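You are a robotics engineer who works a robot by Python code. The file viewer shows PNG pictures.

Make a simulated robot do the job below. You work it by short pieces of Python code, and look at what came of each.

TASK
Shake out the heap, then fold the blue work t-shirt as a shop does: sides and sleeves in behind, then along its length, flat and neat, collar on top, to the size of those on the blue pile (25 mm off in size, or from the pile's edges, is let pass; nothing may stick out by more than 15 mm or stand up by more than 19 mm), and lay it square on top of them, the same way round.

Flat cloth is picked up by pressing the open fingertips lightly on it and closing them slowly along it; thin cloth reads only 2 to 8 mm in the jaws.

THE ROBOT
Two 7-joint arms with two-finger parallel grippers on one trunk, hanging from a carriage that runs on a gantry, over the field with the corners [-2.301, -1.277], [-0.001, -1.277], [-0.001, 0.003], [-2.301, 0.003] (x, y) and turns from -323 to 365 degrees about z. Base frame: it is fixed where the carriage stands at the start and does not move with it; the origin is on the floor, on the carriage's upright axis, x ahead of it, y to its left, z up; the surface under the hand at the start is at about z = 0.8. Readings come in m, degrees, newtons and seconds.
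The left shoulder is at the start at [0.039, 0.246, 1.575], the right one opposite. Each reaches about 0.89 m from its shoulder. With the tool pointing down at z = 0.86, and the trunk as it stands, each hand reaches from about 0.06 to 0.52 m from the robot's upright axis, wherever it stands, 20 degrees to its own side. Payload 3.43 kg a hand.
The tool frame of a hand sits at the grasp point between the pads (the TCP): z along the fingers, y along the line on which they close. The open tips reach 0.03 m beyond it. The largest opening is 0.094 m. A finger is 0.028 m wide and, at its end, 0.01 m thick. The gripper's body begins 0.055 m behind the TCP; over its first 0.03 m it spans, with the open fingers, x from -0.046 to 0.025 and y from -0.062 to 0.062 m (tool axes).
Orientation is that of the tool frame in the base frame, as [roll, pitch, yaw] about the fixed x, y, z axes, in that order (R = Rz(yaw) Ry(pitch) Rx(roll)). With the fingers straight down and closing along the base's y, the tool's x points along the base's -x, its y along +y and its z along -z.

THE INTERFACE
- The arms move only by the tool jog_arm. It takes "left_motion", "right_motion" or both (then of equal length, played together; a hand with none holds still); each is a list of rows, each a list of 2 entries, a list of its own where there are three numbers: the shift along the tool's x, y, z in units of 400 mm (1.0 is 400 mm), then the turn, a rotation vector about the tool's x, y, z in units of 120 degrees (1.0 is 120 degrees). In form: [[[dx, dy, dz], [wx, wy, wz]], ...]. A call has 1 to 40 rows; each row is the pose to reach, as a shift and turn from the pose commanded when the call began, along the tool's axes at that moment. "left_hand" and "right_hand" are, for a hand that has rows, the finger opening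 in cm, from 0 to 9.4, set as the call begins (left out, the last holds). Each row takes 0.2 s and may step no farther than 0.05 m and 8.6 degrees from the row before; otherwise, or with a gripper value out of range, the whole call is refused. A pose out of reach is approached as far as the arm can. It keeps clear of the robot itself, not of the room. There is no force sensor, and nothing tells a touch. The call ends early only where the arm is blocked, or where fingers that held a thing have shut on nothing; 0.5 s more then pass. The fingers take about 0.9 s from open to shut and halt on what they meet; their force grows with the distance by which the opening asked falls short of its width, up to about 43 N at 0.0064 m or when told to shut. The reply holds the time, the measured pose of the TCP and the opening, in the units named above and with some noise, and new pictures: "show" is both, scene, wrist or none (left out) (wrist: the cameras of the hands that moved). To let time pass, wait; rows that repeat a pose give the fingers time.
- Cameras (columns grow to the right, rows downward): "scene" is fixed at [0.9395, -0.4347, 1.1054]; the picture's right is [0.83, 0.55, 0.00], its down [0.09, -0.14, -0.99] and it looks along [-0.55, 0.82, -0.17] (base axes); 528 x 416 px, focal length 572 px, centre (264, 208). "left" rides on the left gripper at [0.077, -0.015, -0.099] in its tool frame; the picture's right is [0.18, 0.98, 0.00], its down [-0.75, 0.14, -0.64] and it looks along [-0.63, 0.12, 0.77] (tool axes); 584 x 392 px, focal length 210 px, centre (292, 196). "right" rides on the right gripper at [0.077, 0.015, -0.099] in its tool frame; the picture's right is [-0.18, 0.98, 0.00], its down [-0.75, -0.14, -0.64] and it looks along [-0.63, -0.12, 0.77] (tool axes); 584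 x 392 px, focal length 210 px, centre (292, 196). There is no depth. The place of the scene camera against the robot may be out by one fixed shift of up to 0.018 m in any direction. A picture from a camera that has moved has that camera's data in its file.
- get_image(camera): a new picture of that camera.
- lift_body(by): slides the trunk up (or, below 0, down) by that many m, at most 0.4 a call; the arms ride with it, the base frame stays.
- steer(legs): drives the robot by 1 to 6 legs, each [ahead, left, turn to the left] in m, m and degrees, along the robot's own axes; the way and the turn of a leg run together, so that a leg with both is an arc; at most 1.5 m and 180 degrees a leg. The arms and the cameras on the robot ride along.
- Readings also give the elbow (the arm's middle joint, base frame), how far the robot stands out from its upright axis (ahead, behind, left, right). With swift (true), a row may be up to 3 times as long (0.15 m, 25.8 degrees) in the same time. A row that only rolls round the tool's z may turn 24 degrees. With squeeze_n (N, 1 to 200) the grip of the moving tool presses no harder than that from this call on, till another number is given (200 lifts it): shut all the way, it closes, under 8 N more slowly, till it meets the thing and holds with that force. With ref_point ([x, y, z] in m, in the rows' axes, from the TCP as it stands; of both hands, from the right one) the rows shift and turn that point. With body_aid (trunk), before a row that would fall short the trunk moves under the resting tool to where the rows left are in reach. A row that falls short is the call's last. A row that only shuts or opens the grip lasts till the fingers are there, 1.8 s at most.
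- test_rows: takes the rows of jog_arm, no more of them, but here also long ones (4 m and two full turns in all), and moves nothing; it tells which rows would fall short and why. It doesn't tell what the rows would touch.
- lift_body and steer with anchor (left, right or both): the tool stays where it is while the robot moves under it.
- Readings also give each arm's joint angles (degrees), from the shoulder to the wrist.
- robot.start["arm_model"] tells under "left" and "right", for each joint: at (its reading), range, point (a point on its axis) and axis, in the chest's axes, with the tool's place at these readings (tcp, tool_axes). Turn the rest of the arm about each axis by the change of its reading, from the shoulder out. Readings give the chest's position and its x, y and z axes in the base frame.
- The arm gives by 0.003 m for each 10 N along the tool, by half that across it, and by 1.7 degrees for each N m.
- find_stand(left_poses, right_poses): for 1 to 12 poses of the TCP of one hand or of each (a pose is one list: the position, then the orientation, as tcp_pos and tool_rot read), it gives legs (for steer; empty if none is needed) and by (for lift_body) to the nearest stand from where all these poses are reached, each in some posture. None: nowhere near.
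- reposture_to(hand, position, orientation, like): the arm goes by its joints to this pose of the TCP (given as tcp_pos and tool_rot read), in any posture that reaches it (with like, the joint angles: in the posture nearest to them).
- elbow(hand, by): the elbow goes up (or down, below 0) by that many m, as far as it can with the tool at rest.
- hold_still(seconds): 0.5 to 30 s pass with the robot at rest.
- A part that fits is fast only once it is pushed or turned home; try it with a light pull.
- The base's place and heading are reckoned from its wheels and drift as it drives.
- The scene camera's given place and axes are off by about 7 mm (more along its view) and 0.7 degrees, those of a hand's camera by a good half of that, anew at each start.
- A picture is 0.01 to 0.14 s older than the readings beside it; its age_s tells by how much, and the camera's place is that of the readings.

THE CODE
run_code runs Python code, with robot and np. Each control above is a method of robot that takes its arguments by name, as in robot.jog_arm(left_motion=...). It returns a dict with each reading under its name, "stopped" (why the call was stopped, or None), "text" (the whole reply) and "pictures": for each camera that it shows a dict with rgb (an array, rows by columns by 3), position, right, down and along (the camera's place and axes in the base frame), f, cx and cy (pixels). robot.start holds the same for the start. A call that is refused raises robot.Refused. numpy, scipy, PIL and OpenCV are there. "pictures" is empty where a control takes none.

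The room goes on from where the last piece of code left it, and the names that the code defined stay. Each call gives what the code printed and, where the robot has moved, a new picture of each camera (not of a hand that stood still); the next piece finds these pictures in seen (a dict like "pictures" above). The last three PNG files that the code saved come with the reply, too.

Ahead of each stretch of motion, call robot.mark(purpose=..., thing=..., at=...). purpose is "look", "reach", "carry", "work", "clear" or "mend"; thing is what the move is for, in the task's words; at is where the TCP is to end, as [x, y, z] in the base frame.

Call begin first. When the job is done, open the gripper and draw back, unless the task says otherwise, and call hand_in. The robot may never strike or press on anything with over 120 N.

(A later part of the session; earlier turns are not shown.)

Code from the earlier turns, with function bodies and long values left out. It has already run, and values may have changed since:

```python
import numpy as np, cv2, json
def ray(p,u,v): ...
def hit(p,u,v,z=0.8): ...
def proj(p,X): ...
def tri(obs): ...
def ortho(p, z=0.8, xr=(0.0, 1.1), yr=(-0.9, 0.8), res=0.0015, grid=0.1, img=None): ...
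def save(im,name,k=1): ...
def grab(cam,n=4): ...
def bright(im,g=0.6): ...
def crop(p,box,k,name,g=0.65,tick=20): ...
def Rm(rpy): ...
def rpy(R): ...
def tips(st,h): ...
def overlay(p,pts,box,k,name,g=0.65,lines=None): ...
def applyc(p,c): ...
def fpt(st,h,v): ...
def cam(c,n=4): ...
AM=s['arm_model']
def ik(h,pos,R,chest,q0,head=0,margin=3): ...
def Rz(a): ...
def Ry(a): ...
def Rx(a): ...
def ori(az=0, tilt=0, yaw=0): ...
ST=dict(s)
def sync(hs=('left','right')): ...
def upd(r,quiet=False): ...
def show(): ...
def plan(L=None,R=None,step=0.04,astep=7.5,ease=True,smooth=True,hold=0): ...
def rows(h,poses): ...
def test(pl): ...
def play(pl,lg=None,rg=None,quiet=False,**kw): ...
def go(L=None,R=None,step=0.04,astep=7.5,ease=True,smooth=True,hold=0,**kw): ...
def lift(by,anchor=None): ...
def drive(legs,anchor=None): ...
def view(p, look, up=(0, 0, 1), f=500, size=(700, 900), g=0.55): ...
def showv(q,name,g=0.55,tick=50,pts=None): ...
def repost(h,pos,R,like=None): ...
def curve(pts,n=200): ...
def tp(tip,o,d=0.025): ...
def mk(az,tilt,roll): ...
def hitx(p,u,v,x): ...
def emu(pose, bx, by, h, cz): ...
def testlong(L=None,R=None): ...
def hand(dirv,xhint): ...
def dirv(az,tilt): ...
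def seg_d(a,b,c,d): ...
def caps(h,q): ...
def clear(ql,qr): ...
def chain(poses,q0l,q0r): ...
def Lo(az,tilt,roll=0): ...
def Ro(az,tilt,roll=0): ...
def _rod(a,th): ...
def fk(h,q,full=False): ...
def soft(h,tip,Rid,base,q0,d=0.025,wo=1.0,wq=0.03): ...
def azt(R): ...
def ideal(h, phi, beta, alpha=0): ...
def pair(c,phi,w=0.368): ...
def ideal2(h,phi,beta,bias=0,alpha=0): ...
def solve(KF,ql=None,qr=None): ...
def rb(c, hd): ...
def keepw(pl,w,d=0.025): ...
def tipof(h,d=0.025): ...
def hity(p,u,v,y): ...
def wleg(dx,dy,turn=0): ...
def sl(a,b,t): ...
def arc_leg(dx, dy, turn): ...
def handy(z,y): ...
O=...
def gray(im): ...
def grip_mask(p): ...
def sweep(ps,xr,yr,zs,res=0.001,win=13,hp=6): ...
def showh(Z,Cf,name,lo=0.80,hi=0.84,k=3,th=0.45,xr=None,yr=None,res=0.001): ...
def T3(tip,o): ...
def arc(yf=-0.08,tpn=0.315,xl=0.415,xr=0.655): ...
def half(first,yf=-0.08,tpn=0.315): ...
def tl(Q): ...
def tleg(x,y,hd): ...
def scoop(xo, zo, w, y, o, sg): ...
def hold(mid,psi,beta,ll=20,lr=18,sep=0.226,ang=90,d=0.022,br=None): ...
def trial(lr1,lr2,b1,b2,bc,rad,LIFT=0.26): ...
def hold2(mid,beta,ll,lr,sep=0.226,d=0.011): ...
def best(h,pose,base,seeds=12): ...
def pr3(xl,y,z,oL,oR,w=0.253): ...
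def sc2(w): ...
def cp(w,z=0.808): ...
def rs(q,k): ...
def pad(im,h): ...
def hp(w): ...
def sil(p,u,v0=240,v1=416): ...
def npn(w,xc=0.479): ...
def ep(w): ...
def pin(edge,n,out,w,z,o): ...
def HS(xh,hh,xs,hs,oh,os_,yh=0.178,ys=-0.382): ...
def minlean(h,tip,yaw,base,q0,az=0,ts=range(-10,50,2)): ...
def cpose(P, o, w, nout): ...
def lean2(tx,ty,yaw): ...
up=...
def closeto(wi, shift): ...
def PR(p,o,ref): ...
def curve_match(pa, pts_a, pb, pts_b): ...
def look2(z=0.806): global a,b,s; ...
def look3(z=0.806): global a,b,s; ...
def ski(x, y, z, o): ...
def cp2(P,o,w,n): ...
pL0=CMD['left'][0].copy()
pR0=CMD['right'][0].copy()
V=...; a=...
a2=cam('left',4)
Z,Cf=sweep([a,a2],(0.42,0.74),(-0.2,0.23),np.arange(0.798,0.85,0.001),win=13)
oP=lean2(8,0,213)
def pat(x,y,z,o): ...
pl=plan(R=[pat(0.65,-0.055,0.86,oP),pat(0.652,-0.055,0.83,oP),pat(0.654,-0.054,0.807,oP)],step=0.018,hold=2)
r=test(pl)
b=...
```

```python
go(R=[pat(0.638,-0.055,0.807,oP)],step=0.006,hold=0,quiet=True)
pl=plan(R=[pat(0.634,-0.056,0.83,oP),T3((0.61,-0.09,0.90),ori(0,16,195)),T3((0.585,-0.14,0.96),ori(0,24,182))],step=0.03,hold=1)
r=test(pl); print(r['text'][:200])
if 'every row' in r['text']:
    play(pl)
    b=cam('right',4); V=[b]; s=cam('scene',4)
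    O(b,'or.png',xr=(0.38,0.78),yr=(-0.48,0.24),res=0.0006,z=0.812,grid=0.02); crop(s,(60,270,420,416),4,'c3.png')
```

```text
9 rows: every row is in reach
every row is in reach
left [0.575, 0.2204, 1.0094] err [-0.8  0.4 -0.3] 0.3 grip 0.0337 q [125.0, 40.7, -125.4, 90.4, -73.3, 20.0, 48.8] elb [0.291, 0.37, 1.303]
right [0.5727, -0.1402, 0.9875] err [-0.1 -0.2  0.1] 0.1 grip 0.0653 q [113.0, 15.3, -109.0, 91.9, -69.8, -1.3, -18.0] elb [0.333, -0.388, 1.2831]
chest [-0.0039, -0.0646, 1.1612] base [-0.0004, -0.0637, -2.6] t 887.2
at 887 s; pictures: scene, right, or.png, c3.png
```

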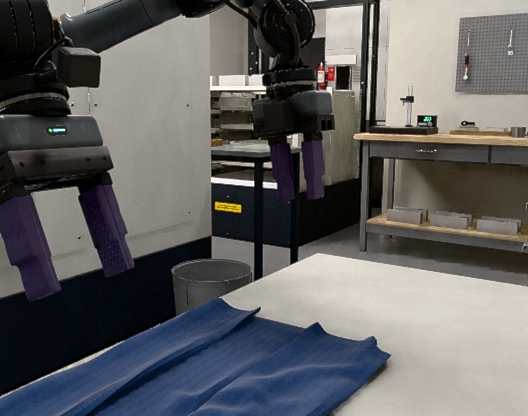

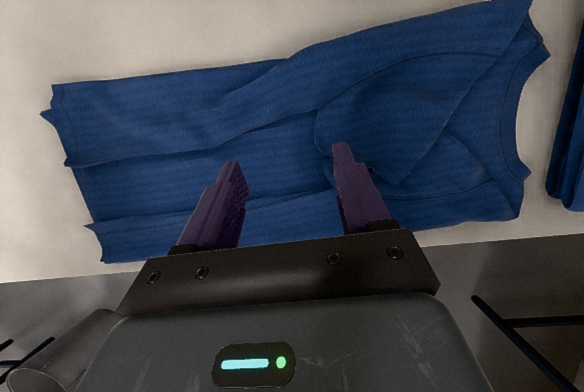

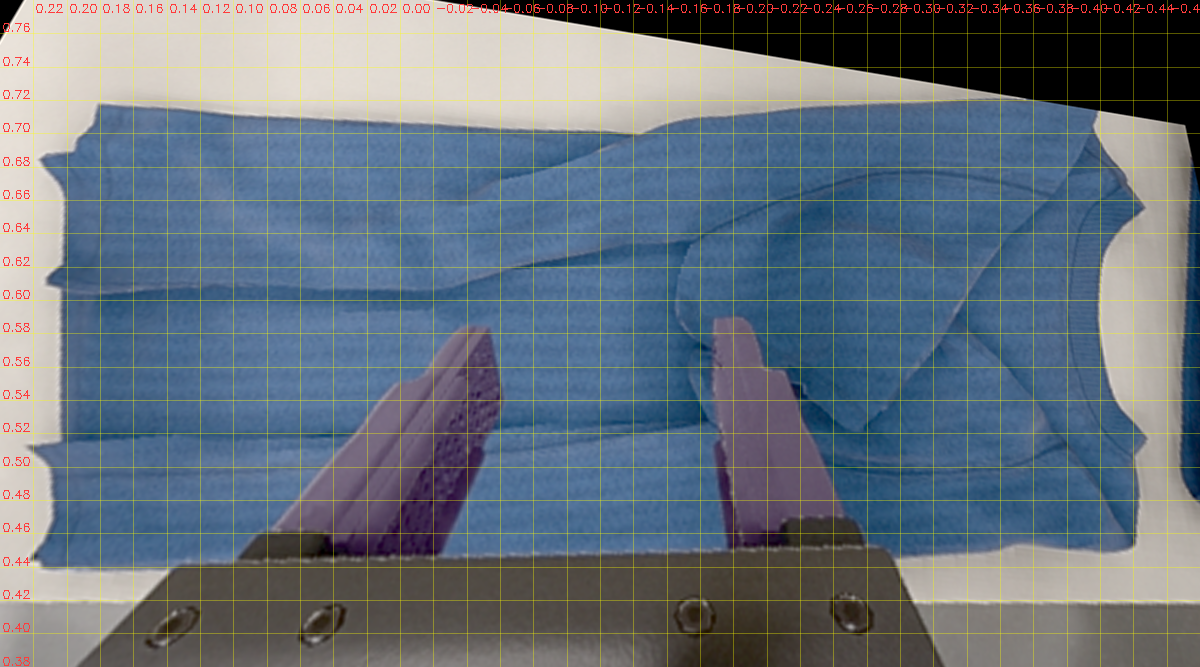

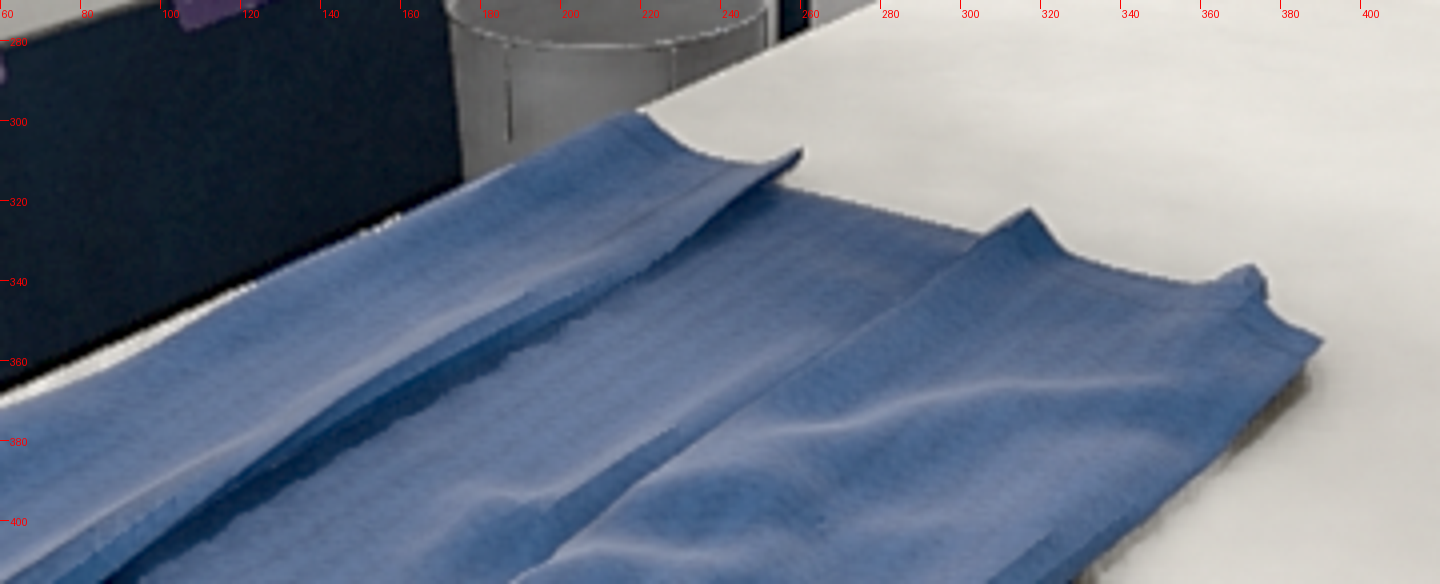

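```python
qLe=np.array([103,30,-120,75,-60,10,130.]); qRe=np.array([100,10,-125,60,-60,15,-30.])
def margin(h,q):
    rg=np.array(AM[h]['range']); return np.minimum(q-rg[:,0],rg[:,1]-q)
def solve(h,tip,o,base,q0):
    bx,by,hd,cz=base
    q,e,an=ik(h,*T3(tip,o),np.array([bx,by,cz]),q0,hd,margin=4)
    return q,(e<1 and an<0.5)
def leans(h,tip,yaw,base,q0,txs,tys):
    ok=[]
    for tx in txs:
        for ty in tys:
            q,g_=solve(h,tip,lean2(tx,ty,yaw),base,q0)
            if g_: ok.append((tx,ty))
    return ok
for cz in (1.22,1.32):
  for hd in (30,42):
    base=(-0.003,0.0,hd,cz); print('== A',base)
    for y,z in ((0.205,0.805),(0.06,0.95),(-0.06,1.07)):
        l=leans('left',(0.475,y,z),-15,base,qLe,(0,15,30),(-30,-15,-6,10))
        r_=leans('right',(0.665,y,z),180,base,qRe,(0,15,30),(-30,-15,-6,10))
        print(y,z,'L',l,'\n      R',r_)
```

```text
== A (-0.003, 0.0, 30, 1.22)
0.205 0.805 L [(0, -30), (0, -15), (0, -6), (0, 10), (15, -30), (15, -15), (15, -6), (15, 10), (30, -30), (30, -15), (30, -6), (30, 10)] 
      R [(0, 10), (15, -6), (15, 10), (30, -15), (30, -6), (30, 10)]
0.06 0.95 L [(0, -30), (0, -15), (0, -6), (15, -30), (15, -15), (15, -6), (30, -30), (30, -15), (30, -6), (30, 10)] 
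      R [(0, -15), (0, -6), (0, 10), (15, -15), (15, -6), (15, 10), (30, -30), (30, -15), (30, -6), (30, 10)]
-0.06 1.07 L [(0, -30), (15, -30), (30, -30), (30, -15)] 
      R [(0, -6), (0, 10), (15, -15), (15, -6), (15, 10), (30, -15), (30, -6), (30, 10)]
== A (-0.003, 0.0, 42, 1.22)
0.205 0.805 L [(0, -30), (15, -30), (15, -15), (15, -6), (15, 10), (30, -30), (30, -15), (30, -6), (30, 10)] 
      R [(0, -6), (0, 10), (15, -15), (15, -6), (15, 10), (30, -15), (30, -6), (30, 10)]
0.06 0.95 L [(15, -30), (15, -15), (30, -30), (30, -15), (30, -6)] 
      R [(0, -15), (0, -6), (0, 10), (15, -15), (15, -6), (15, 10), (30, -15), (30, -6), (30, 10)]
-0.06 1.07 L [(30, -30)] 
      R []
== A (-0.003, 0.0, 30, 1.32)
0.205 0.805 L [(0, -30), (0, -15), (0, -6), (0, 10), (15, -30), (15, -15), (15, -6), (15, 10), (30, -30), (30, -15), (30, -6), (30, 10)] 
      R [(15, 10), (30, -6), (30, 10)]
0.06 0.95 L [(0, -30), (0, -15), (15, -30), (15, -15), (15, -6), (30, -30), (30, -15), (30, -6), (30, 10)] 
      R [(0, -15), (0, -6), (0, 10), (15, -30), (15, -15), (15, -6), (15, 10), (30, -30), (30, -15), (30, -6), (30, 10)]
-0.06 1.07 L [(0, -30), (15, -30), (30, -30), (30, -15)] 
      R [(0, -15), (0, -6), (0, 10), (15, -15), (15, -6), (15, 10), (30, -30), (30, -15), (30, -6), (30, 10)]
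== A (-0.003, 0.0, 42, 1.32)
0.205 0.805 L [(15, -30), (15, -15), (15, -6), (15, 10), (30, -30), (30, -15), (30, -6), (30, 10)] 
      R [(0, 10), (15, -6), (15, 10), (30, -15), (30, -6), (30, 10)]
0.06 0.95 L [(15, -30), (15, -15), (30, -30), (30, -15), (30, -6), (30, 10)] 
      R [(0, -15), (0, -6), (0, 10), (15, -30), (15, -15), (15, -6), (15, 10), (30, -30), (30, -15), (30, -6), (30, 10)]
-0.06 1.07 L [(30, -30)] 
      R [(0, -6), (0, 10), (15, -6), (15, 10), (30, -6), (30, 10)]
at 887 s; pictures: none, as the robot has not moved
```

```python
qLe=np.array([103,20,-120,75,-60,10,130.])
for by in (-0.36,-0.44,-0.52):
  for hd in (28,36):
    base=(-0.003,by,hd,1.22); print('== B',base)
    for y,z in ((-0.06,1.07),(-0.12,1.09),(-0.25,0.97),(-0.41,0.82)):
        l=leans('left',(0.475,y,z),-15,base,qLe,(0,12),(-20,0,10,20,35))
        r_=leans('right',(0.68,y,z),180,base,qRe,(0,12,24),(-20,0,10,20,35))
        print(y,z,'L',l,'\n      R',r_)
```

```text
== B (-0.003, -0.36, 28, 1.22)
-0.06 1.07 L [(0, -20), (0, 0), (0, 10), (0, 20), (12, -20), (12, 0), (12, 10), (12, 20), (12, 35)] 
      R [(0, 35), (12, 20), (12, 35), (24, 10), (24, 20), (24, 35)]
-0.12 1.09 L [(0, -20), (0, 0), (0, 10), (0, 20), (12, -20), (12, 0), (12, 10), (12, 20)] 
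      R [(0, 20), (0, 35), (12, 10), (12, 20), (12, 35), (24, 0), (24, 10), (24, 20), (24, 35)]
-0.25 0.97 L [(0, -20), (0, 0), (12, -20), (12, 0), (12, 10)] 
      R [(0, 0), (0, 10), (0, 20), (0, 35), (12, 0), (12, 10), (12, 20), (12, 35), (24, -20), (24, 0), (24, 10), (24, 20), (24, 35)]
-0.41 0.82 L [(12, -20)] 
      R [(0, -20), (0, 0), (0, 10), (0, 20), (0, 35), (12, -20), (12, 0), (12, 10), (12, 20), (12, 35), (24, -20), (24, 0), (24, 10), (24, 20), (24, 35)]
== B (-0.003, -0.36, 36, 1.22)
-0.06 1.07 L [(0, -20), (0, 0), (0, 10), (12, -20), (12, 0), (12, 10), (12, 20)] 
      R [(0, 20), (0, 35), (12, 10), (12, 20), (12, 35), (24, 0), (24, 10), (24, 20), (24, 35)]
-0.12 1.09 L [(0, -20), (0, 0), (12, -20), (12, 0), (12, 10), (12, 20)] 
      R [(0, 10), (0, 20), (0, 35), (12, 0), (12, 10), (12, 20), (12, 35), (24, 0), (24, 10), (24, 20), (24, 35)]
-0.25 0.97 L [(0, -20), (12, -20), (12, 0)] 
      R [(0, 0), (0, 10), (0, 20), (0, 35), (12, -20), (12, 0), (12, 10), (12, 20), (12, 35), (24, -20), (24, 0), (24, 10), (24, 20), (24, 35)]
-0.41 0.82 L [] 
      R [(0, -20), (0, 0), (0, 10), (0, 20), (0, 35), (12, -20), (12, 0), (12, 10), (12, 20), (12, 35), (24, -20), (24, 0), (24, 10), (24, 20), (24, 35)]
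== B (-0.003, -0.44, 28, 1.22)
-0.06 1.07 L [(0, -20), (0, 0), (0, 10), (0, 20), (0, 35), (12, -20), (12, 0), (12, 10), (12, 20), (12, 35)] 
      R [(0, 35), (12, 35), (24, 20), (24, 35)]
-0.12 1.09 L [(0, -20), (0, 0), (0, 10), (0, 20), (0, 35), (12, -20), (12, 0), (12, 10), (12, 20), (12, 35)] 
      R [(0, 35), (12, 20), (12, 35), (24, 10), (24, 20), (24, 35)]
-0.25 0.97 L [(0, -20), (0, 0), (0, 10), (12, -20), (12, 0), (12, 10), (12, 20)] 
      R [(0, 10), (0, 20), (0, 35), (12, 0), (12, 10), (12, 20), (12, 35), (24, 0), (24, 10), (24, 20), (24, 35)]
-0.41 0.82 L [(0, -20), (12, -20), (12, 0)] 
      R [(0, -20), (0, 0), (0, 10), (0, 20), (0, 35), (12, -20), (12, 0), (12, 10), (12, 20), (12, 35), (24, -20), (24, 0), (24, 10), (24, 20), (24, 35)]
== B (-0.003, -0.44, 36, 1.22)
-0.06 1.07 L [(0, -20), (0, 0), (0, 10), (0, 20), (12, -20), (12, 0), (12, 10), (12, 20), (12, 35)] 
      R [(0, 35), (12, 20), (12, 35), (24, 20), (24, 35)]
-0.12 1.09 L [(0, -20), (0, 0), (0, 10), (12, -20), (12, 0), (12, 10), (12, 20), (12, 35)] 
      R [(0, 20), (0, 35), (12, 10), (12, 20), (12, 35), (24, 10), (24, 20), (24, 35)]
-0.25 0.97 L [(0, -20), (0, 0), (12, -20), (12, 0), (12, 10)] 
      R [(0, 0), (0, 10), (0, 20), (0, 35), (12, 0), (12, 10), (12, 20), (12, 35), (24, -20), (24, 0), (24, 10), (24, 20), (24, 35)]
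-0.41 0.82 L [(12, -20)] 
      R [(0, -20), (0, 0), (0, 10), (0, 20), (0, 35), (12, -20), (12, 0), (12, 10), (12, 20), (12, 35), (24, -20), (24, 0), (24, 10), (24, 20), (24, 35)]
== B (-0.003, -0.52, 28, 1.22)
-0.06 1.07 L [(0, 0), (0, 10), (0, 20), (0, 35), (12, -20), (12, 0), (12, 10), (12, 20), (12, 35)] 
      R []
-0.12 1.09 L [(0, -20), (0, 0), (0, 10), (0, 20), (0, 35), (12, -20), (12, 0), (12, 10), (12, 20), (12, 35)] 
      R [(12, 35), (24, 35)]
-0.25 0.97 L [(0, -20), (0, 0), (0, 10), (0, 20), (12, -20), (12, 0), (12, 10), (12, 20), (12, 35)] 
      R [(0, 20), (0, 35), (12, 10), (12, 20), (12, 35), (24, 0), (24, 10), (24, 20), (24, 35)]
-0.41 0.82 L [(0, -20), (0, 0), (12, -20), (12, 0), (12, 10)] 
      R [(0, 0), (0, 10), (0, 20), (0, 35), (12, 0), (12, 10), (12, 20), (12, 35), (24, -20), (24, 0), (24, 10), (24, 20), (24, 35)]
== B (-0.003, -0.52, 36, 1.22)
-0.06 1.07 L [(0, 10), (0, 20), (0, 35), (12, -20), (12, 0), (12, 10), (12, 20), (12, 35)] 
      R [(12, 35), (24, 35)]
-0.12 1.09 L [(0, -20), (0, 0), (0, 10), (0, 20), (12, -20), (12, 0), (12, 10), (12, 20), (12, 35)] 
      R [(0, 35), (12, 35), (24, 20), (24, 35)]
-0.25 0.97 L [(0, -20), (0, 0), (0, 10), (12, -20), (12, 0), (12, 10), (12, 20)] 
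      R [(0, 10), (0, 20), (0, 35), (12, 0), (12, 10), (12, 20), (12, 35), (24, 0), (24, 10), (24, 20), (24, 35)]
-0.41 0.82 L [(0, -20), (12, -20), (12, 0)] 
      R [(0, 0), (0, 10), (0, 20), (0, 35), (12, -20), (12, 0), (12, 10), (12, 20), (12, 35), (24, -20), (24, 0), (24, 10), (24, 20), (24, 35)]
at 887 s; pictures: none, as the robot has not moved
```

```python
for by,hd,cz in ((-0.40,10,1.2),(-0.40,18,1.2),(-0.46,12,1.2),(-0.46,20,1.2),(-0.52,16,1.2)):
    base=(-0.003,by,hd,cz); print('== B',base)
    for y,z in ((-0.08,1.08),(-0.15,1.06),(-0.25,0.97),(-0.41,0.81)):
        l=leans('left',(0.475,y,z),-15,base,qLe,(0,12),(0,10,20,35))
        r_=leans('right',(0.685,y,z),180,base,qRe,(0,12,24),(0,10,20,35))
        print(y,z,'L',l,'\n      R',r_)
```

```text
== B (-0.003, -0.4, 10, 1.2)
-0.08 1.08 L [(0, 0), (0, 10), (0, 20), (0, 35), (12, 0), (12, 10), (12, 20), (12, 35)] 
      R []
-0.15 1.06 L [(0, 0), (0, 10), (0, 20), (0, 35), (12, 0), (12, 10), (12, 20), (12, 35)] 
      R [(12, 35), (24, 35)]
-0.25 0.97 L [(0, 0), (0, 10), (0, 20), (12, 0), (12, 10), (12, 20), (12, 35)] 
      R [(0, 20), (0, 35), (12, 10), (12, 20), (12, 35), (24, 0), (24, 10), (24, 20), (24, 35)]
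-0.41 0.81 L [(0, 0), (0, 10), (12, 0), (12, 10)] 
      R [(0, 10), (0, 20), (0, 35), (12, 0), (12, 10), (12, 20), (12, 35), (24, 0), (24, 10), (24, 20), (24, 35)]
== B (-0.003, -0.4, 18, 1.2)
-0.08 1.08 L [(0, 0), (0, 10), (0, 20), (0, 35), (12, 0), (12, 10), (12, 20), (12, 35)] 
      R [(12, 35), (24, 35)]
-0.15 1.06 L [(0, 0), (0, 10), (0, 20), (0, 35), (12, 0), (12, 10), (12, 20), (12, 35)] 
      R [(0, 35), (12, 20), (12, 35), (24, 10), (24, 20), (24, 35)]
-0.25 0.97 L [(0, 0), (0, 10), (0, 20), (12, 0), (12, 10), (12, 20)] 
      R [(0, 10), (0, 20), (0, 35), (12, 0), (12, 10), (12, 20), (12, 35), (24, 0), (24, 10), (24, 20), (24, 35)]
-0.41 0.81 L [(12, 0)] 
      R [(0, 0), (0, 10), (0, 20), (0, 35), (12, 0), (12, 10), (12, 20), (12, 35), (24, 0), (24, 10), (24, 20), (24, 35)]
== B (-0.003, -0.46, 12, 1.2)
-0.08 1.08 L [(0, 0), (0, 10), (0, 20), (0, 35), (12, 0), (12, 10), (12, 20), (12, 35)] 
      R []
-0.15 1.06 L [(0, 0), (0, 10), (0, 20), (0, 35), (12, 0), (12, 10), (12, 20), (12, 35)] 
      R [(24, 35)]
-0.25 0.97 L [(0, 0), (0, 10), (0, 20), (0, 35), (12, 0), (12, 10), (12, 20), (12, 35)] 
      R [(0, 35), (12, 20), (12, 35), (24, 10), (24, 20), (24, 35)]
-0.41 0.81 L [(0, 0), (0, 10), (12, 0), (12, 10), (12, 20)] 
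      R [(0, 10), (0, 20), (0, 35), (12, 0), (12, 10), (12, 20), (12, 35), (24, 0), (24, 10), (24, 20), (24, 35)]
== B (-0.003, -0.46, 20, 1.2)
-0.08 1.08 L [(0, 0), (0, 10), (0, 20), (0, 35), (12, 0), (12, 10), (12, 20), (12, 35)] 
      R [(24, 35)]
-0.15 1.06 L [(0, 0), (0, 10), (0, 20), (0, 35), (12, 0), (12, 10), (12, 20), (12, 35)] 
      R [(0, 35), (12, 35), (24, 20), (24, 35)]
-0.25 0.97 L [(0, 0), (0, 10), (0, 20), (12, 0), (12, 10), (12, 20), (12, 35)] 
      R [(0, 20), (0, 35), (12, 10), (12, 20), (12, 35), (24, 0), (24, 10), (24, 20), (24, 35)]
-0.41 0.81 L [(0, 0), (12, 0), (12, 10)] 
      R [(0, 0), (0, 10), (0, 20), (0, 35), (12, 0), (12, 10), (12, 20), (12, 35), (24, 0), (24, 10), (24, 20), (24, 35)]
== B (-0.003, -0.52, 16, 1.2)
-0.08 1.08 L [(0, 0), (0, 10), (0, 20), (0, 35), (12, 0), (12, 10), (12, 20), (12, 35)] 
      R []
-0.15 1.06 L [(0, 0), (0, 10), (0, 20), (0, 35), (12, 0), (12, 10), (12, 20), (12, 35)] 
      R []
-0.25 0.97 L [(0, 0), (0, 10), (0, 20), (0, 35), (12, 0), (12, 10), (12, 20), (12, 35)] 
      R [(0, 35), (12, 20), (12, 35), (24, 20), (24, 35)]
-0.41 0.81 L [(0, 0), (0, 10), (0, 20), (12, 0), (12, 10), (12, 20)] 
      R [(0, 10), (0, 20), (0, 35), (12, 0), (12, 10), (12, 20), (12, 35), (24, 0), (24, 10), (24, 20), (24, 35)]
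at 887 s; pictures: none, as the robot has not moved
```

```python
robot.mark(purpose='reach',thing='hem of the blue work t-shirt',at=[0.665,0.2,0.90])
lift(0.07)
drive([tleg(-0.003,-0.005,34)])
```

```text
left [0.5747, 0.2201, 1.0787] err [0. 0. 0.] 0.0 grip 0.0337 q [124.9, 40.7, -125.4, 90.4, -73.3, 19.9, 48.8] elb [0.292, 0.37, 1.373]
right [0.5729, -0.1406, 1.0561] err [0. 0. 0.] 0.0 grip 0.0653 q [113.1, 15.1, -109.4, 91.8, -69.5, -1.1, -18.1] elb [0.333, -0.387, 1.353]
chest [-0.0041, -0.0649, 1.2312] base [-0.0004, -0.0637, -2.6] t 888.6
left [0.2821, 0.5701, 1.0794] err [0. 0. 0.] 0.0 grip 0.0337 q [125.0, 40.7, -125.4, 90.4, -73.3, 20.0, 48.8] elb [-0.035, 0.518, 1.373]
right [0.4985, 0.2816, 1.0576] err [0. 0. 0.] 0.0 grip 0.0653 q [113.2, 15.1, -109.3, 91.8, -69.6, -1.0, -18.0] elb [0.456, -0.06, 1.354]
chest [-0.0073, -0.0066, 1.2312] base [-0.0081, -0.009, 34.2] t 890.9
at 891 s; pictures: scene, right, left
```

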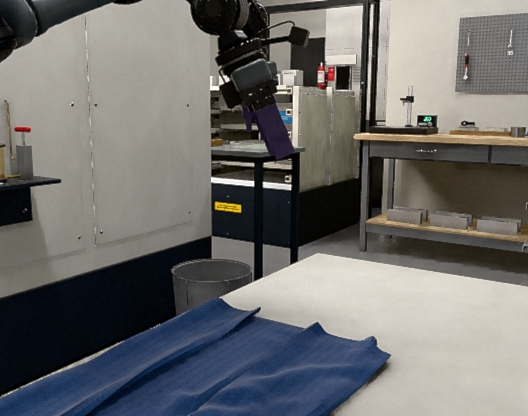

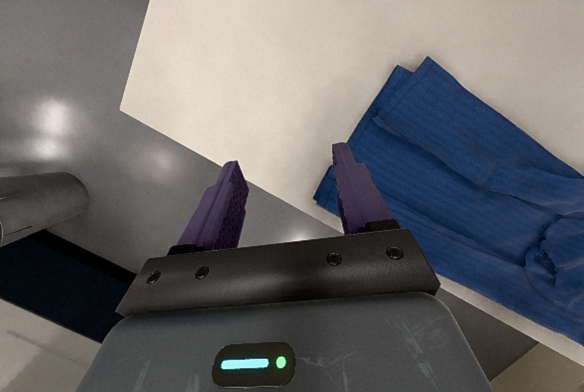

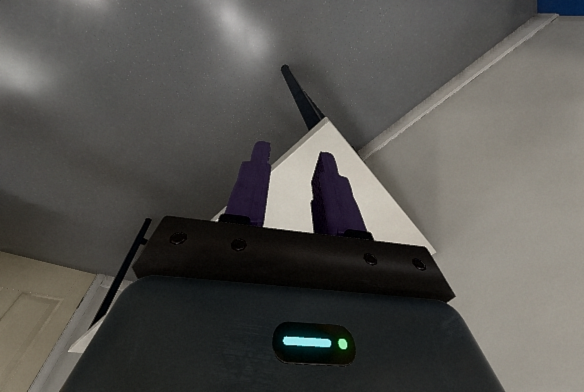

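```python
b=cam('right',4); O(b,'or.png',xr=(0.40,0.76),yr=(0.02,0.30),res=0.00035,z=0.808,grid=0.02)
nH=np.array([0,1.,0])
for yl in (-5,-12,-20):
  for txr in (4,8,12):
    oHL=lean2(5,-7,yl); oHR=lean2(txr,-7,180)
    gL=cp2((0.478,0.232,0.802),oHL,0.05,nH); gR=cp2((0.668,0.232,0.802),oHR,0.055,nH)
    pl=plan(L=[T3((0.40,0.36,1.0),lean2(5,0,-30)),up(gL,(0,0,0.07)),gL],R=[T3((0.60,0.25,0.98),lean2(12,0,200)),up(gR,(0,0,0.07)),gR],step=0.04)
    r=test(pl); print(yl,txr,r['text'][:200].replace('\n',' '))
```

```text
15 rows: right hand would fall short: row 13, 14, 15 (row 13: joint 3 at its end (1 is at the shoulder); short by 0.01 m and 1.0 degrees; another posture of the arm reaches the last pose; with body_aid the robot looks for a place from which the rows are in reach)
-5 4 right hand would fall short: row 13, 14, 15 (row 13: joint 3 at its end (1 is at the shoulder); short by 0.01 m and 1.0 degrees; another posture of the arm reaches the last pose; with body_aid the rob
15 rows: every row is in reach
-5 8 every row is in reach
15 rows: every row is in reach
-5 12 every row is in reach
15 rows: right hand would fall short: row 13, 14, 15 (row 13: joint 3 at its end (1 is at the shoulder); short by 0.01 m and 1.0 degrees; another posture of the arm reaches the last pose; with body_aid the robot looks for a place from which the rows are in reach)
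-12 4 right hand would fall short: row 13, 14, 15 (row 13: joint 3 at its end (1 is at the shoulder); short by 0.01 m and 1.0 degrees; another posture of the arm reaches the last pose; with body_aid the rob
15 rows: every row is in reach
-12 8 every row is in reach
15 rows: every row is in reach
-12 12 every row is in reach
15 rows: right hand would fall short: row 13, 14, 15 (row 13: joint 3 at its end (1 is at the shoulder); short by 0.009 m and 1.0 degrees; another posture of the arm reaches the last pose; with body_aid the robot looks for a place from which the rows are in reach)
-20 4 right hand would fall short: row 13, 14, 15 (row 13: joint 3 at its end (1 is at the shoulder); short by 0.009 m and 1.0 degrees; another posture of the arm reaches the last pose; with body_aid the ro
15 rows: every row is in reach
-20 8 every row is in reach
15 rows: every row is in reach
-20 12 every row is in reach
at 891 s; pictures: scene, or.png
```

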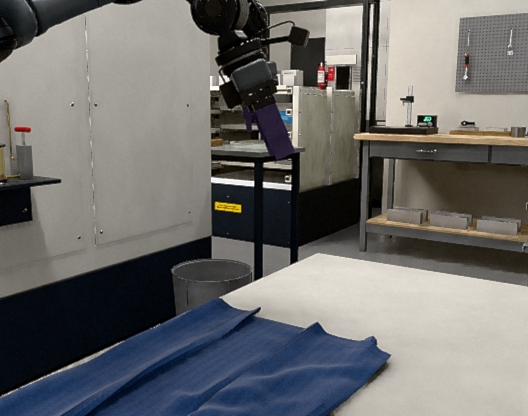

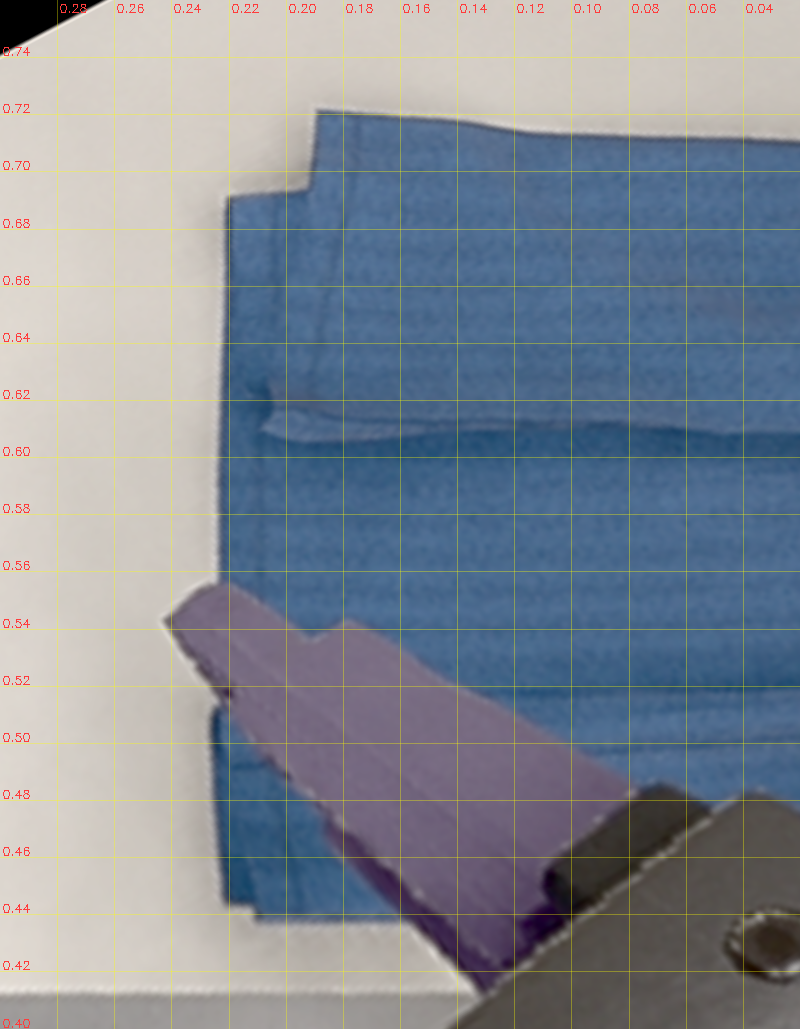

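```python
print(ST.keys())
show()
```

```text
dict_keys(['stopped', 'text', 'clock', 'left_tcp_pos', 'left_tool_rot', 'left_grip_width', 'left_joint angles', 'left_elbow', 'right_tcp_pos', 'right_tool_rot', 'right_grip_width', 'right_joint angles', 'right_elbow', 'trunk travel left (down, up)', 'robot x, y, heading', 'stands out', 'chest position', 'chest axes', 'pictures', 'arm_model', "left joints allow a turn about the tool's z of", "right joints allow a turn about the tool's z of", 'right hand out of reach, approached as far as the arm can', 'stopped in row 2 (left hand)', 'stopped in row 8 (left hand)'])
left [0.2821, 0.5701, 1.0794] err [0. 0. 0.] 0.0 grip 0.0337 q [125.0, 40.7, -125.4, 90.4, -73.3, 20.0, 48.8] elb [-0.035, 0.518, 1.373]
right [0.4985, 0.2816, 1.0576] err [0. 0. 0.] 0.0 grip 0.0653 q [113.2, 15.1, -109.3, 91.8, -69.6, -1.0, -18.0] elb [0.456, -0.06, 1.354]
chest [-0.0073, -0.0066, 1.2312] base [-0.0081, -0.009, 34.2] t 890.9
at 891 s; pictures: none, as the robot has not moved
```

```python
look3()
```

```text
at 891 s; pictures: w.png, c3.png
```

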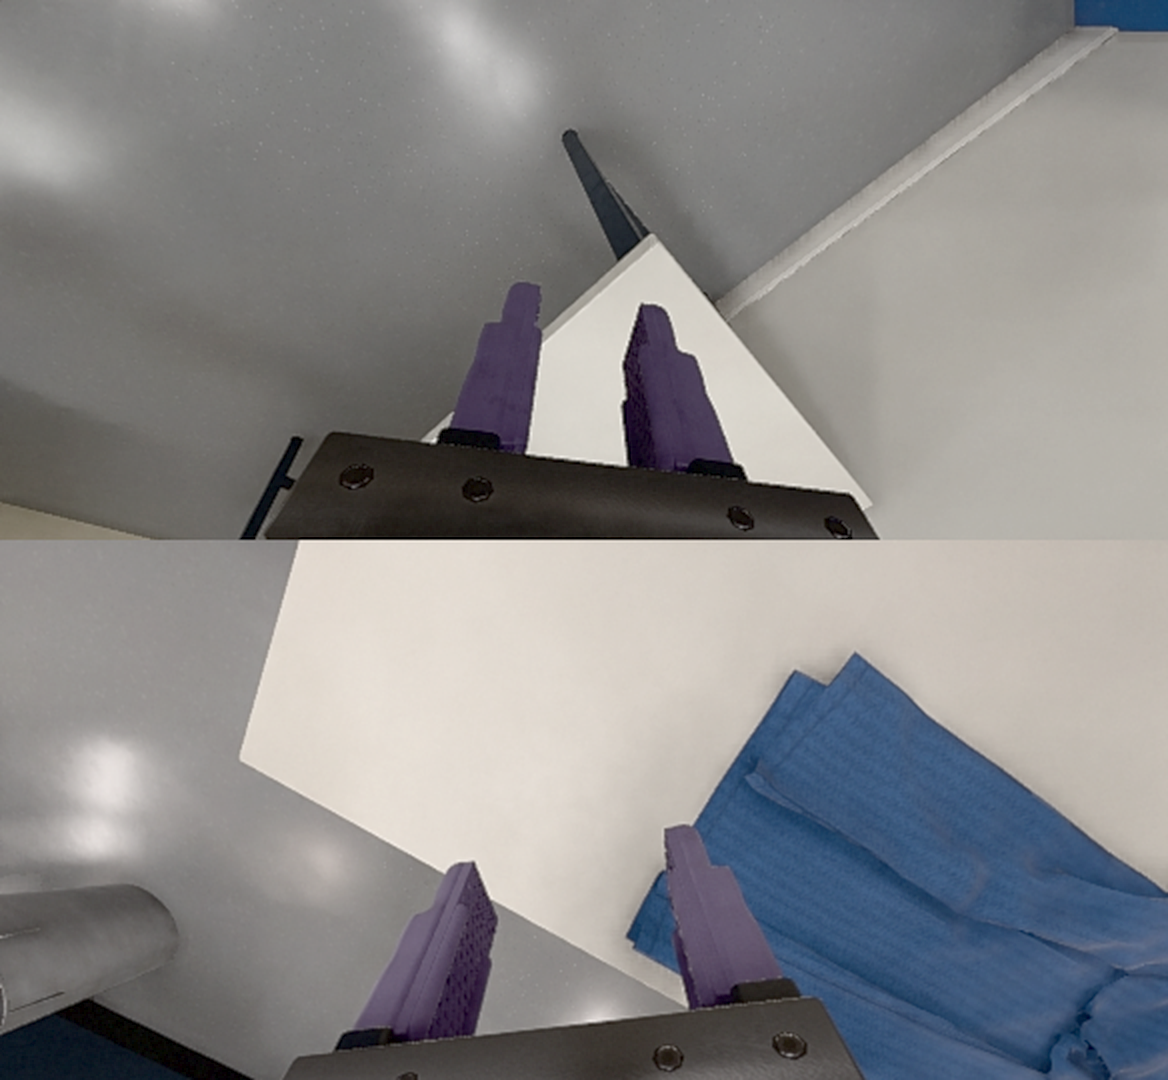

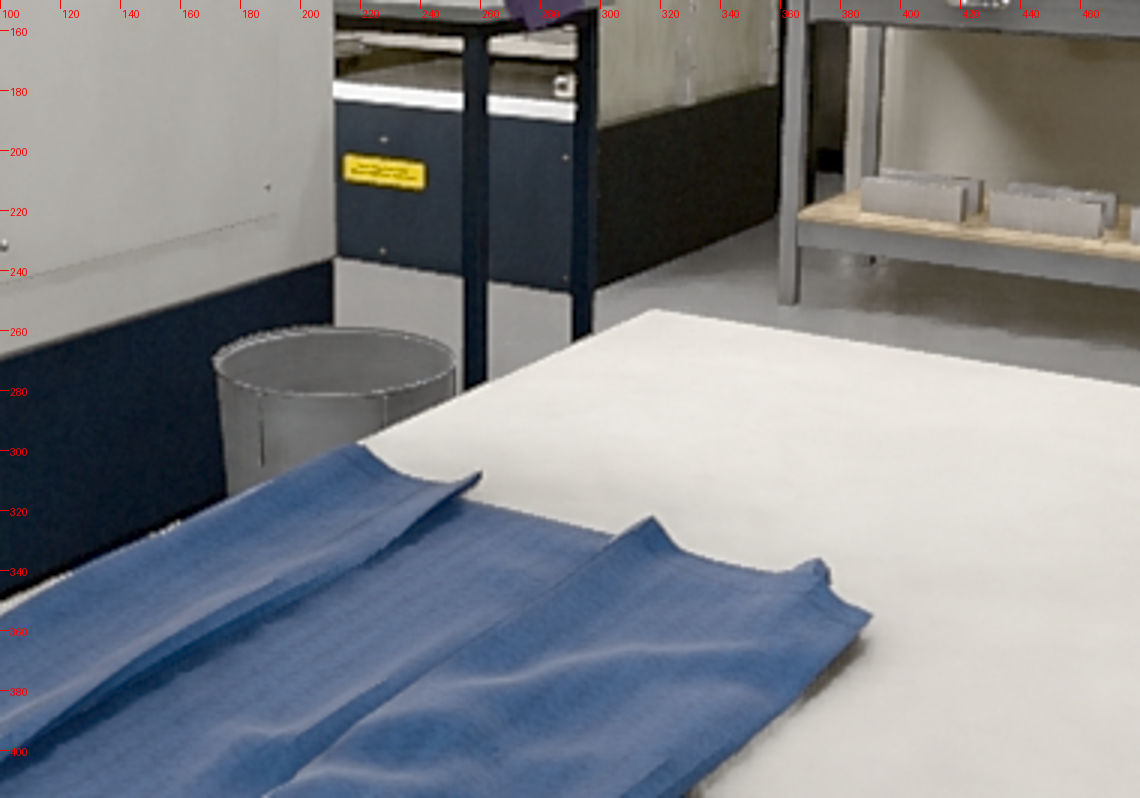

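```python
O(b,'o1.png',xr=(0.38,0.80),yr=(-0.2,0.32),res=0.0005,z=0.806)
oHL=lean2(5,-7,-5);oHR=lean2(10,-7,180);nH=np.array([0,1.,0])
gL=cp2((0.478,0.232,0.802),oHL,0.05,nH);gR=cp2((0.668,0.232,0.802),oHR,0.055,nH)
L=[T3((0.40,0.36,1.0),lean2(5,0,-30)),up(gL,(0,0,0.07))];R=[T3((0.60,0.25,0.98),lean2(12,0,200)),up(gR,(0,0,0.07))]
pl=plan(L,R);r=test(pl);print(r['text'][:300] if isinstance(r,dict) else r,len(pl['left']))
```

```text
13 rows: every row is in reach
every row is in reach 13
at 891 s; pictures: scene, o1.png
```

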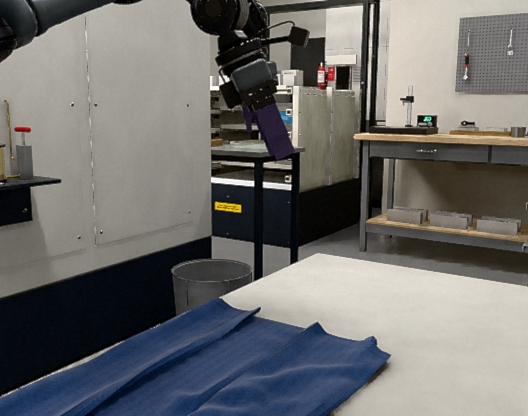

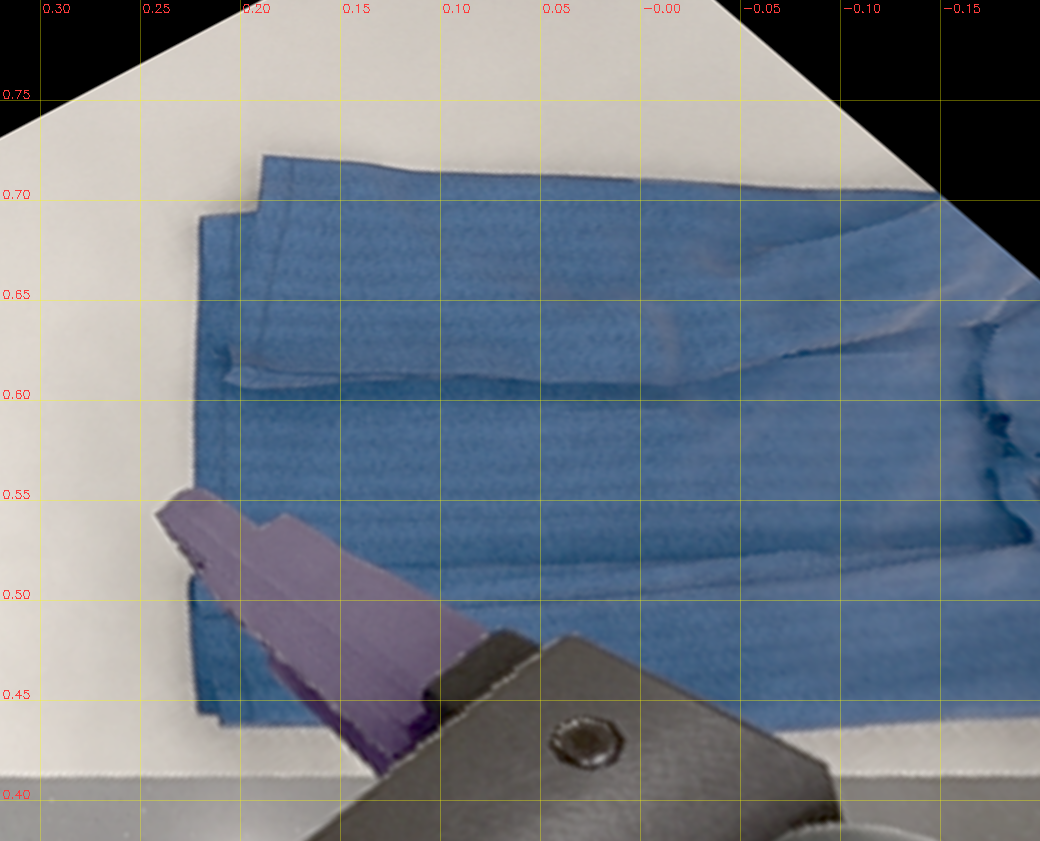

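```python
robot.mark(purpose='reach',thing='hem of the blue work t-shirt',at=[0.478,0.207,0.83])
gL=cp2((0.478,0.232,0.802),oHL,0.052,nH);gR=cp2((0.668,0.230,0.802),oHR,0.060,nH)
L=[T3((0.40,0.36,1.0),lean2(5,0,-30)),up(gL,(0,0,0.045))];R=[T3((0.60,0.25,0.98),lean2(12,0,200)),up(gR,(0,0,0.045))]
pl=plan(L,R);r=test(pl)
if 'every row' in r['text']:
    play(pl,lg=5.2,rg=6.0);look3()
    O(a,'o1.png',xr=(0.38,0.80),yr=(0.05,0.32),res=0.0005,z=0.806)
```

```text
13 rows: every row is in reach
left [0.4723, 0.2096, 0.8808] err [-0.7 -0.3 -0.2] 0.4 grip 0.0517 q [90.8, -6.2, -110.4, 63.9, -63.8, 12.1, 123.4] elb [0.198, 0.354, 1.227]
right [0.6615, 0.2042, 0.8824] err [-1.   0.4  0.1] 0.4 grip 0.0605 q [90.1, 1.0, -128.8, 32.8, -70.5, 20.5, -18.8] elb [0.434, 0.021, 1.214]
chest [-0.0076, -0.0063, 1.2329] base [-0.0082, -0.0089, 34.3] t 893.9
at 894 s; pictures: scene, right, left, w.png, c3.png, o1.png
```

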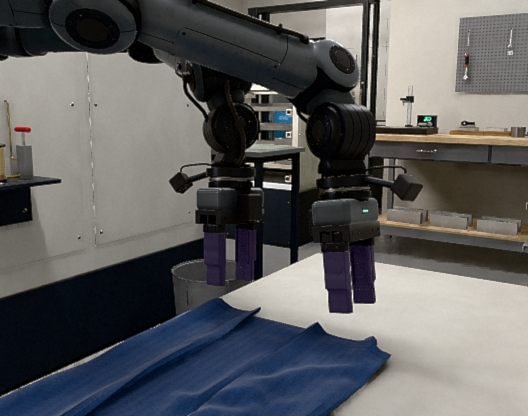

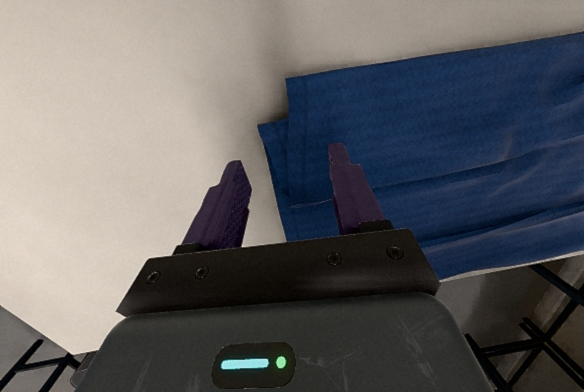

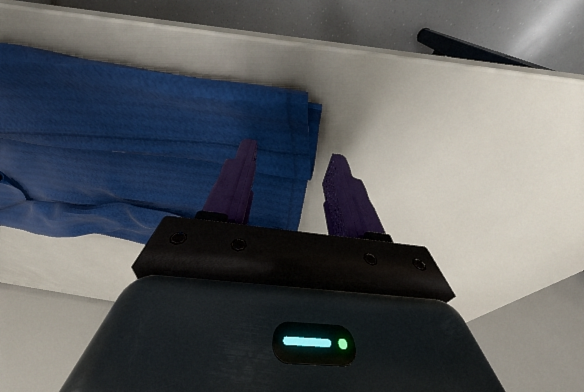

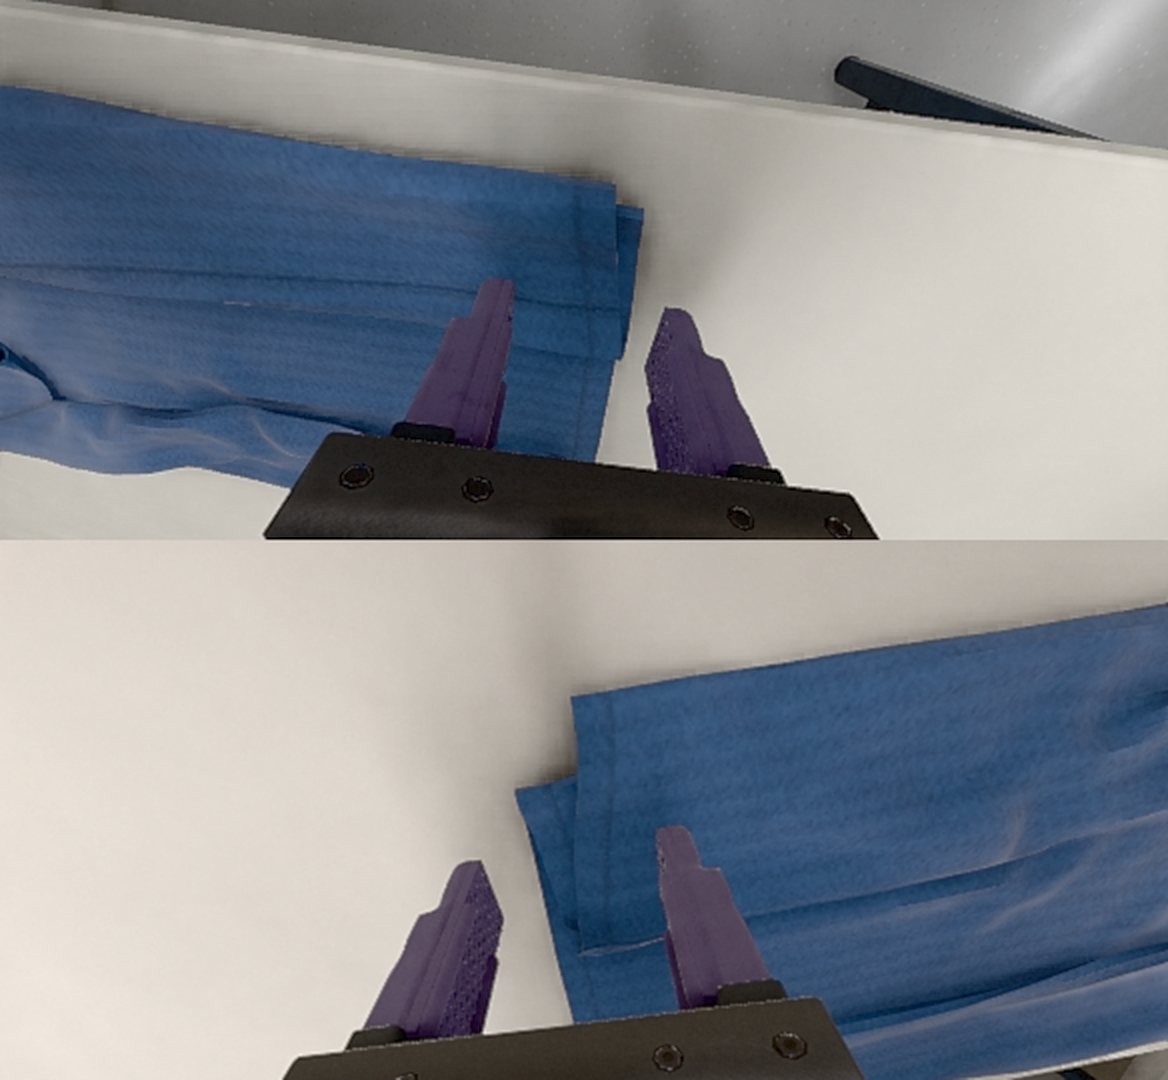

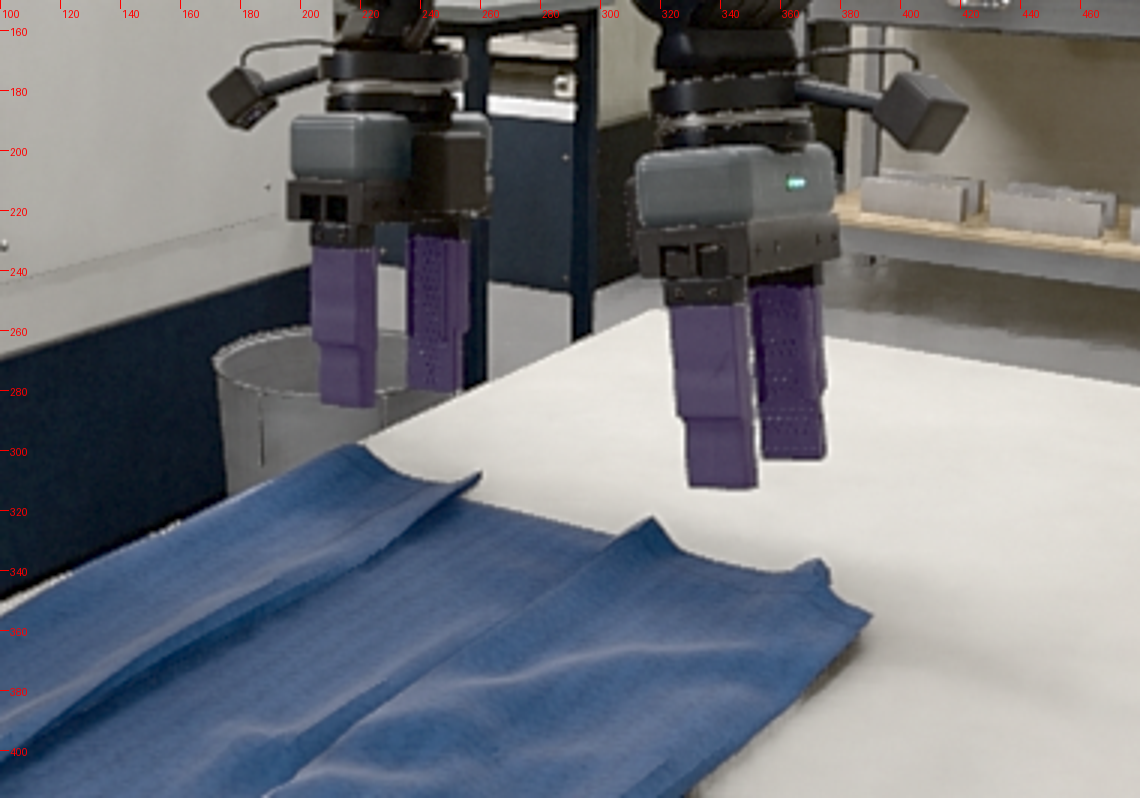

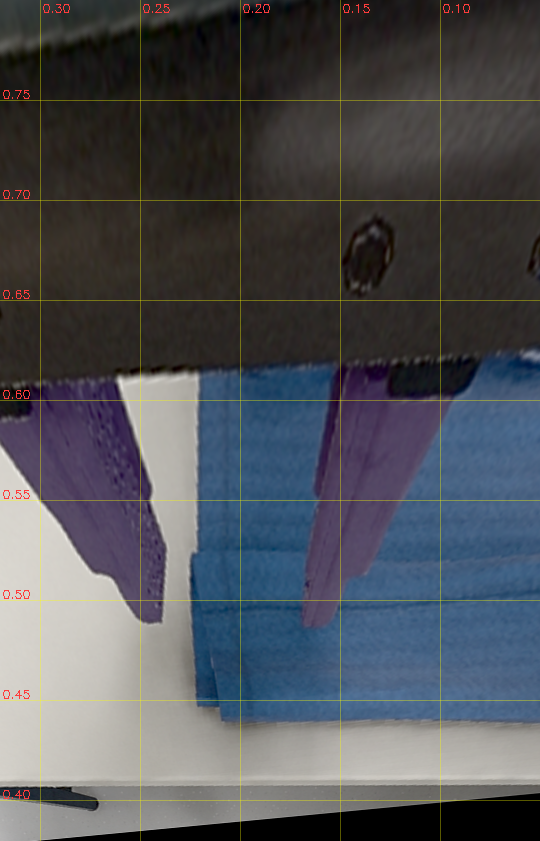

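```python
oHL=lean2(3,-7,-3);oHR=lean2(8.5,-5,180)
def hemL(yo,w): return cp2((0.474,yo,0.8015),oHL,w,nH)
def hemR(yo,w): return cp2((0.672,yo,0.8012),oHR,w,nH)
seq=[((0.232,0.044),(0.230,0.060)),((0.221,0.032),(0.214,0.043)),((0.212,0.022),(0.199,0.027)),((0.204,0.013),(0.188,0.014))]
pl=plan([hemL(*seq[0][0])],[hemR(*seq[0][1])],step=0.02,hold=1);r=test(pl)
r2=test(plan([hemL(*seq[-1][0])],[hemR(*seq[-1][1])],step=0.02))
if 'every row' in r['text'] and 'every row' in r2['text']:
    play(pl,lg=4.4,rg=6.0)
    robot.mark(purpose='work',thing='pinch the hem of the blue work t-shirt',at=[0.474,0.197,0.83])
    for (l,r_) in seq[1:]:
        go([hemL(*l)],[hemR(*r_)],step=0.02,hold=1,lg=l[1]*100,rg=r_[1]*100,quiet=True)
    show();look3()
```

```text
5 rows: every row is in reach
4 rows: every row is in reach
left [0.4698, 0.2142, 0.8347] err [-1.4  0.4  0. ] 0.1 grip 0.0436 q [85.7, -8.4, -112.8, 57.2, -62.5, 12.4, 121.5] elb [0.201, 0.341, 1.196]
right [0.6666, 0.2035, 0.8355] err [-0.8  0.8  0.1] 0.3 grip 0.0605 q [83.0, -3.4, -136.2, 21.1, -64.5, 28.8, -19.5] elb [0.415, 0.035, 1.169]
chest [-0.0076, -0.0062, 1.2329] base [-0.0081, -0.0089, 34.3] t 895.1
left [0.4722, 0.2015, 0.8347] err [0.1 0.3 1.9] 0.4 grip 0.0128 q [85.3, -9.8, -112.4, 56.3, -62.6, 12.3, 122.0] elb [0.204, 0.333, 1.194]
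right [0.6669, 0.1845, 0.8348] err [-0.6  0.9  1.4] 0.2 grip 0.0125 q [85.5, 4.8, -125.7, 33.4, -66.2, 17.1, -20.1] elb [0.444, 0.002, 1.188]
chest [-0.0073, -0.0061, 1.2329] base [-0.0082, -0.0089, 34.3] t 898.7
at 899 s; pictures: scene, right, left, w.png, c3.png
```

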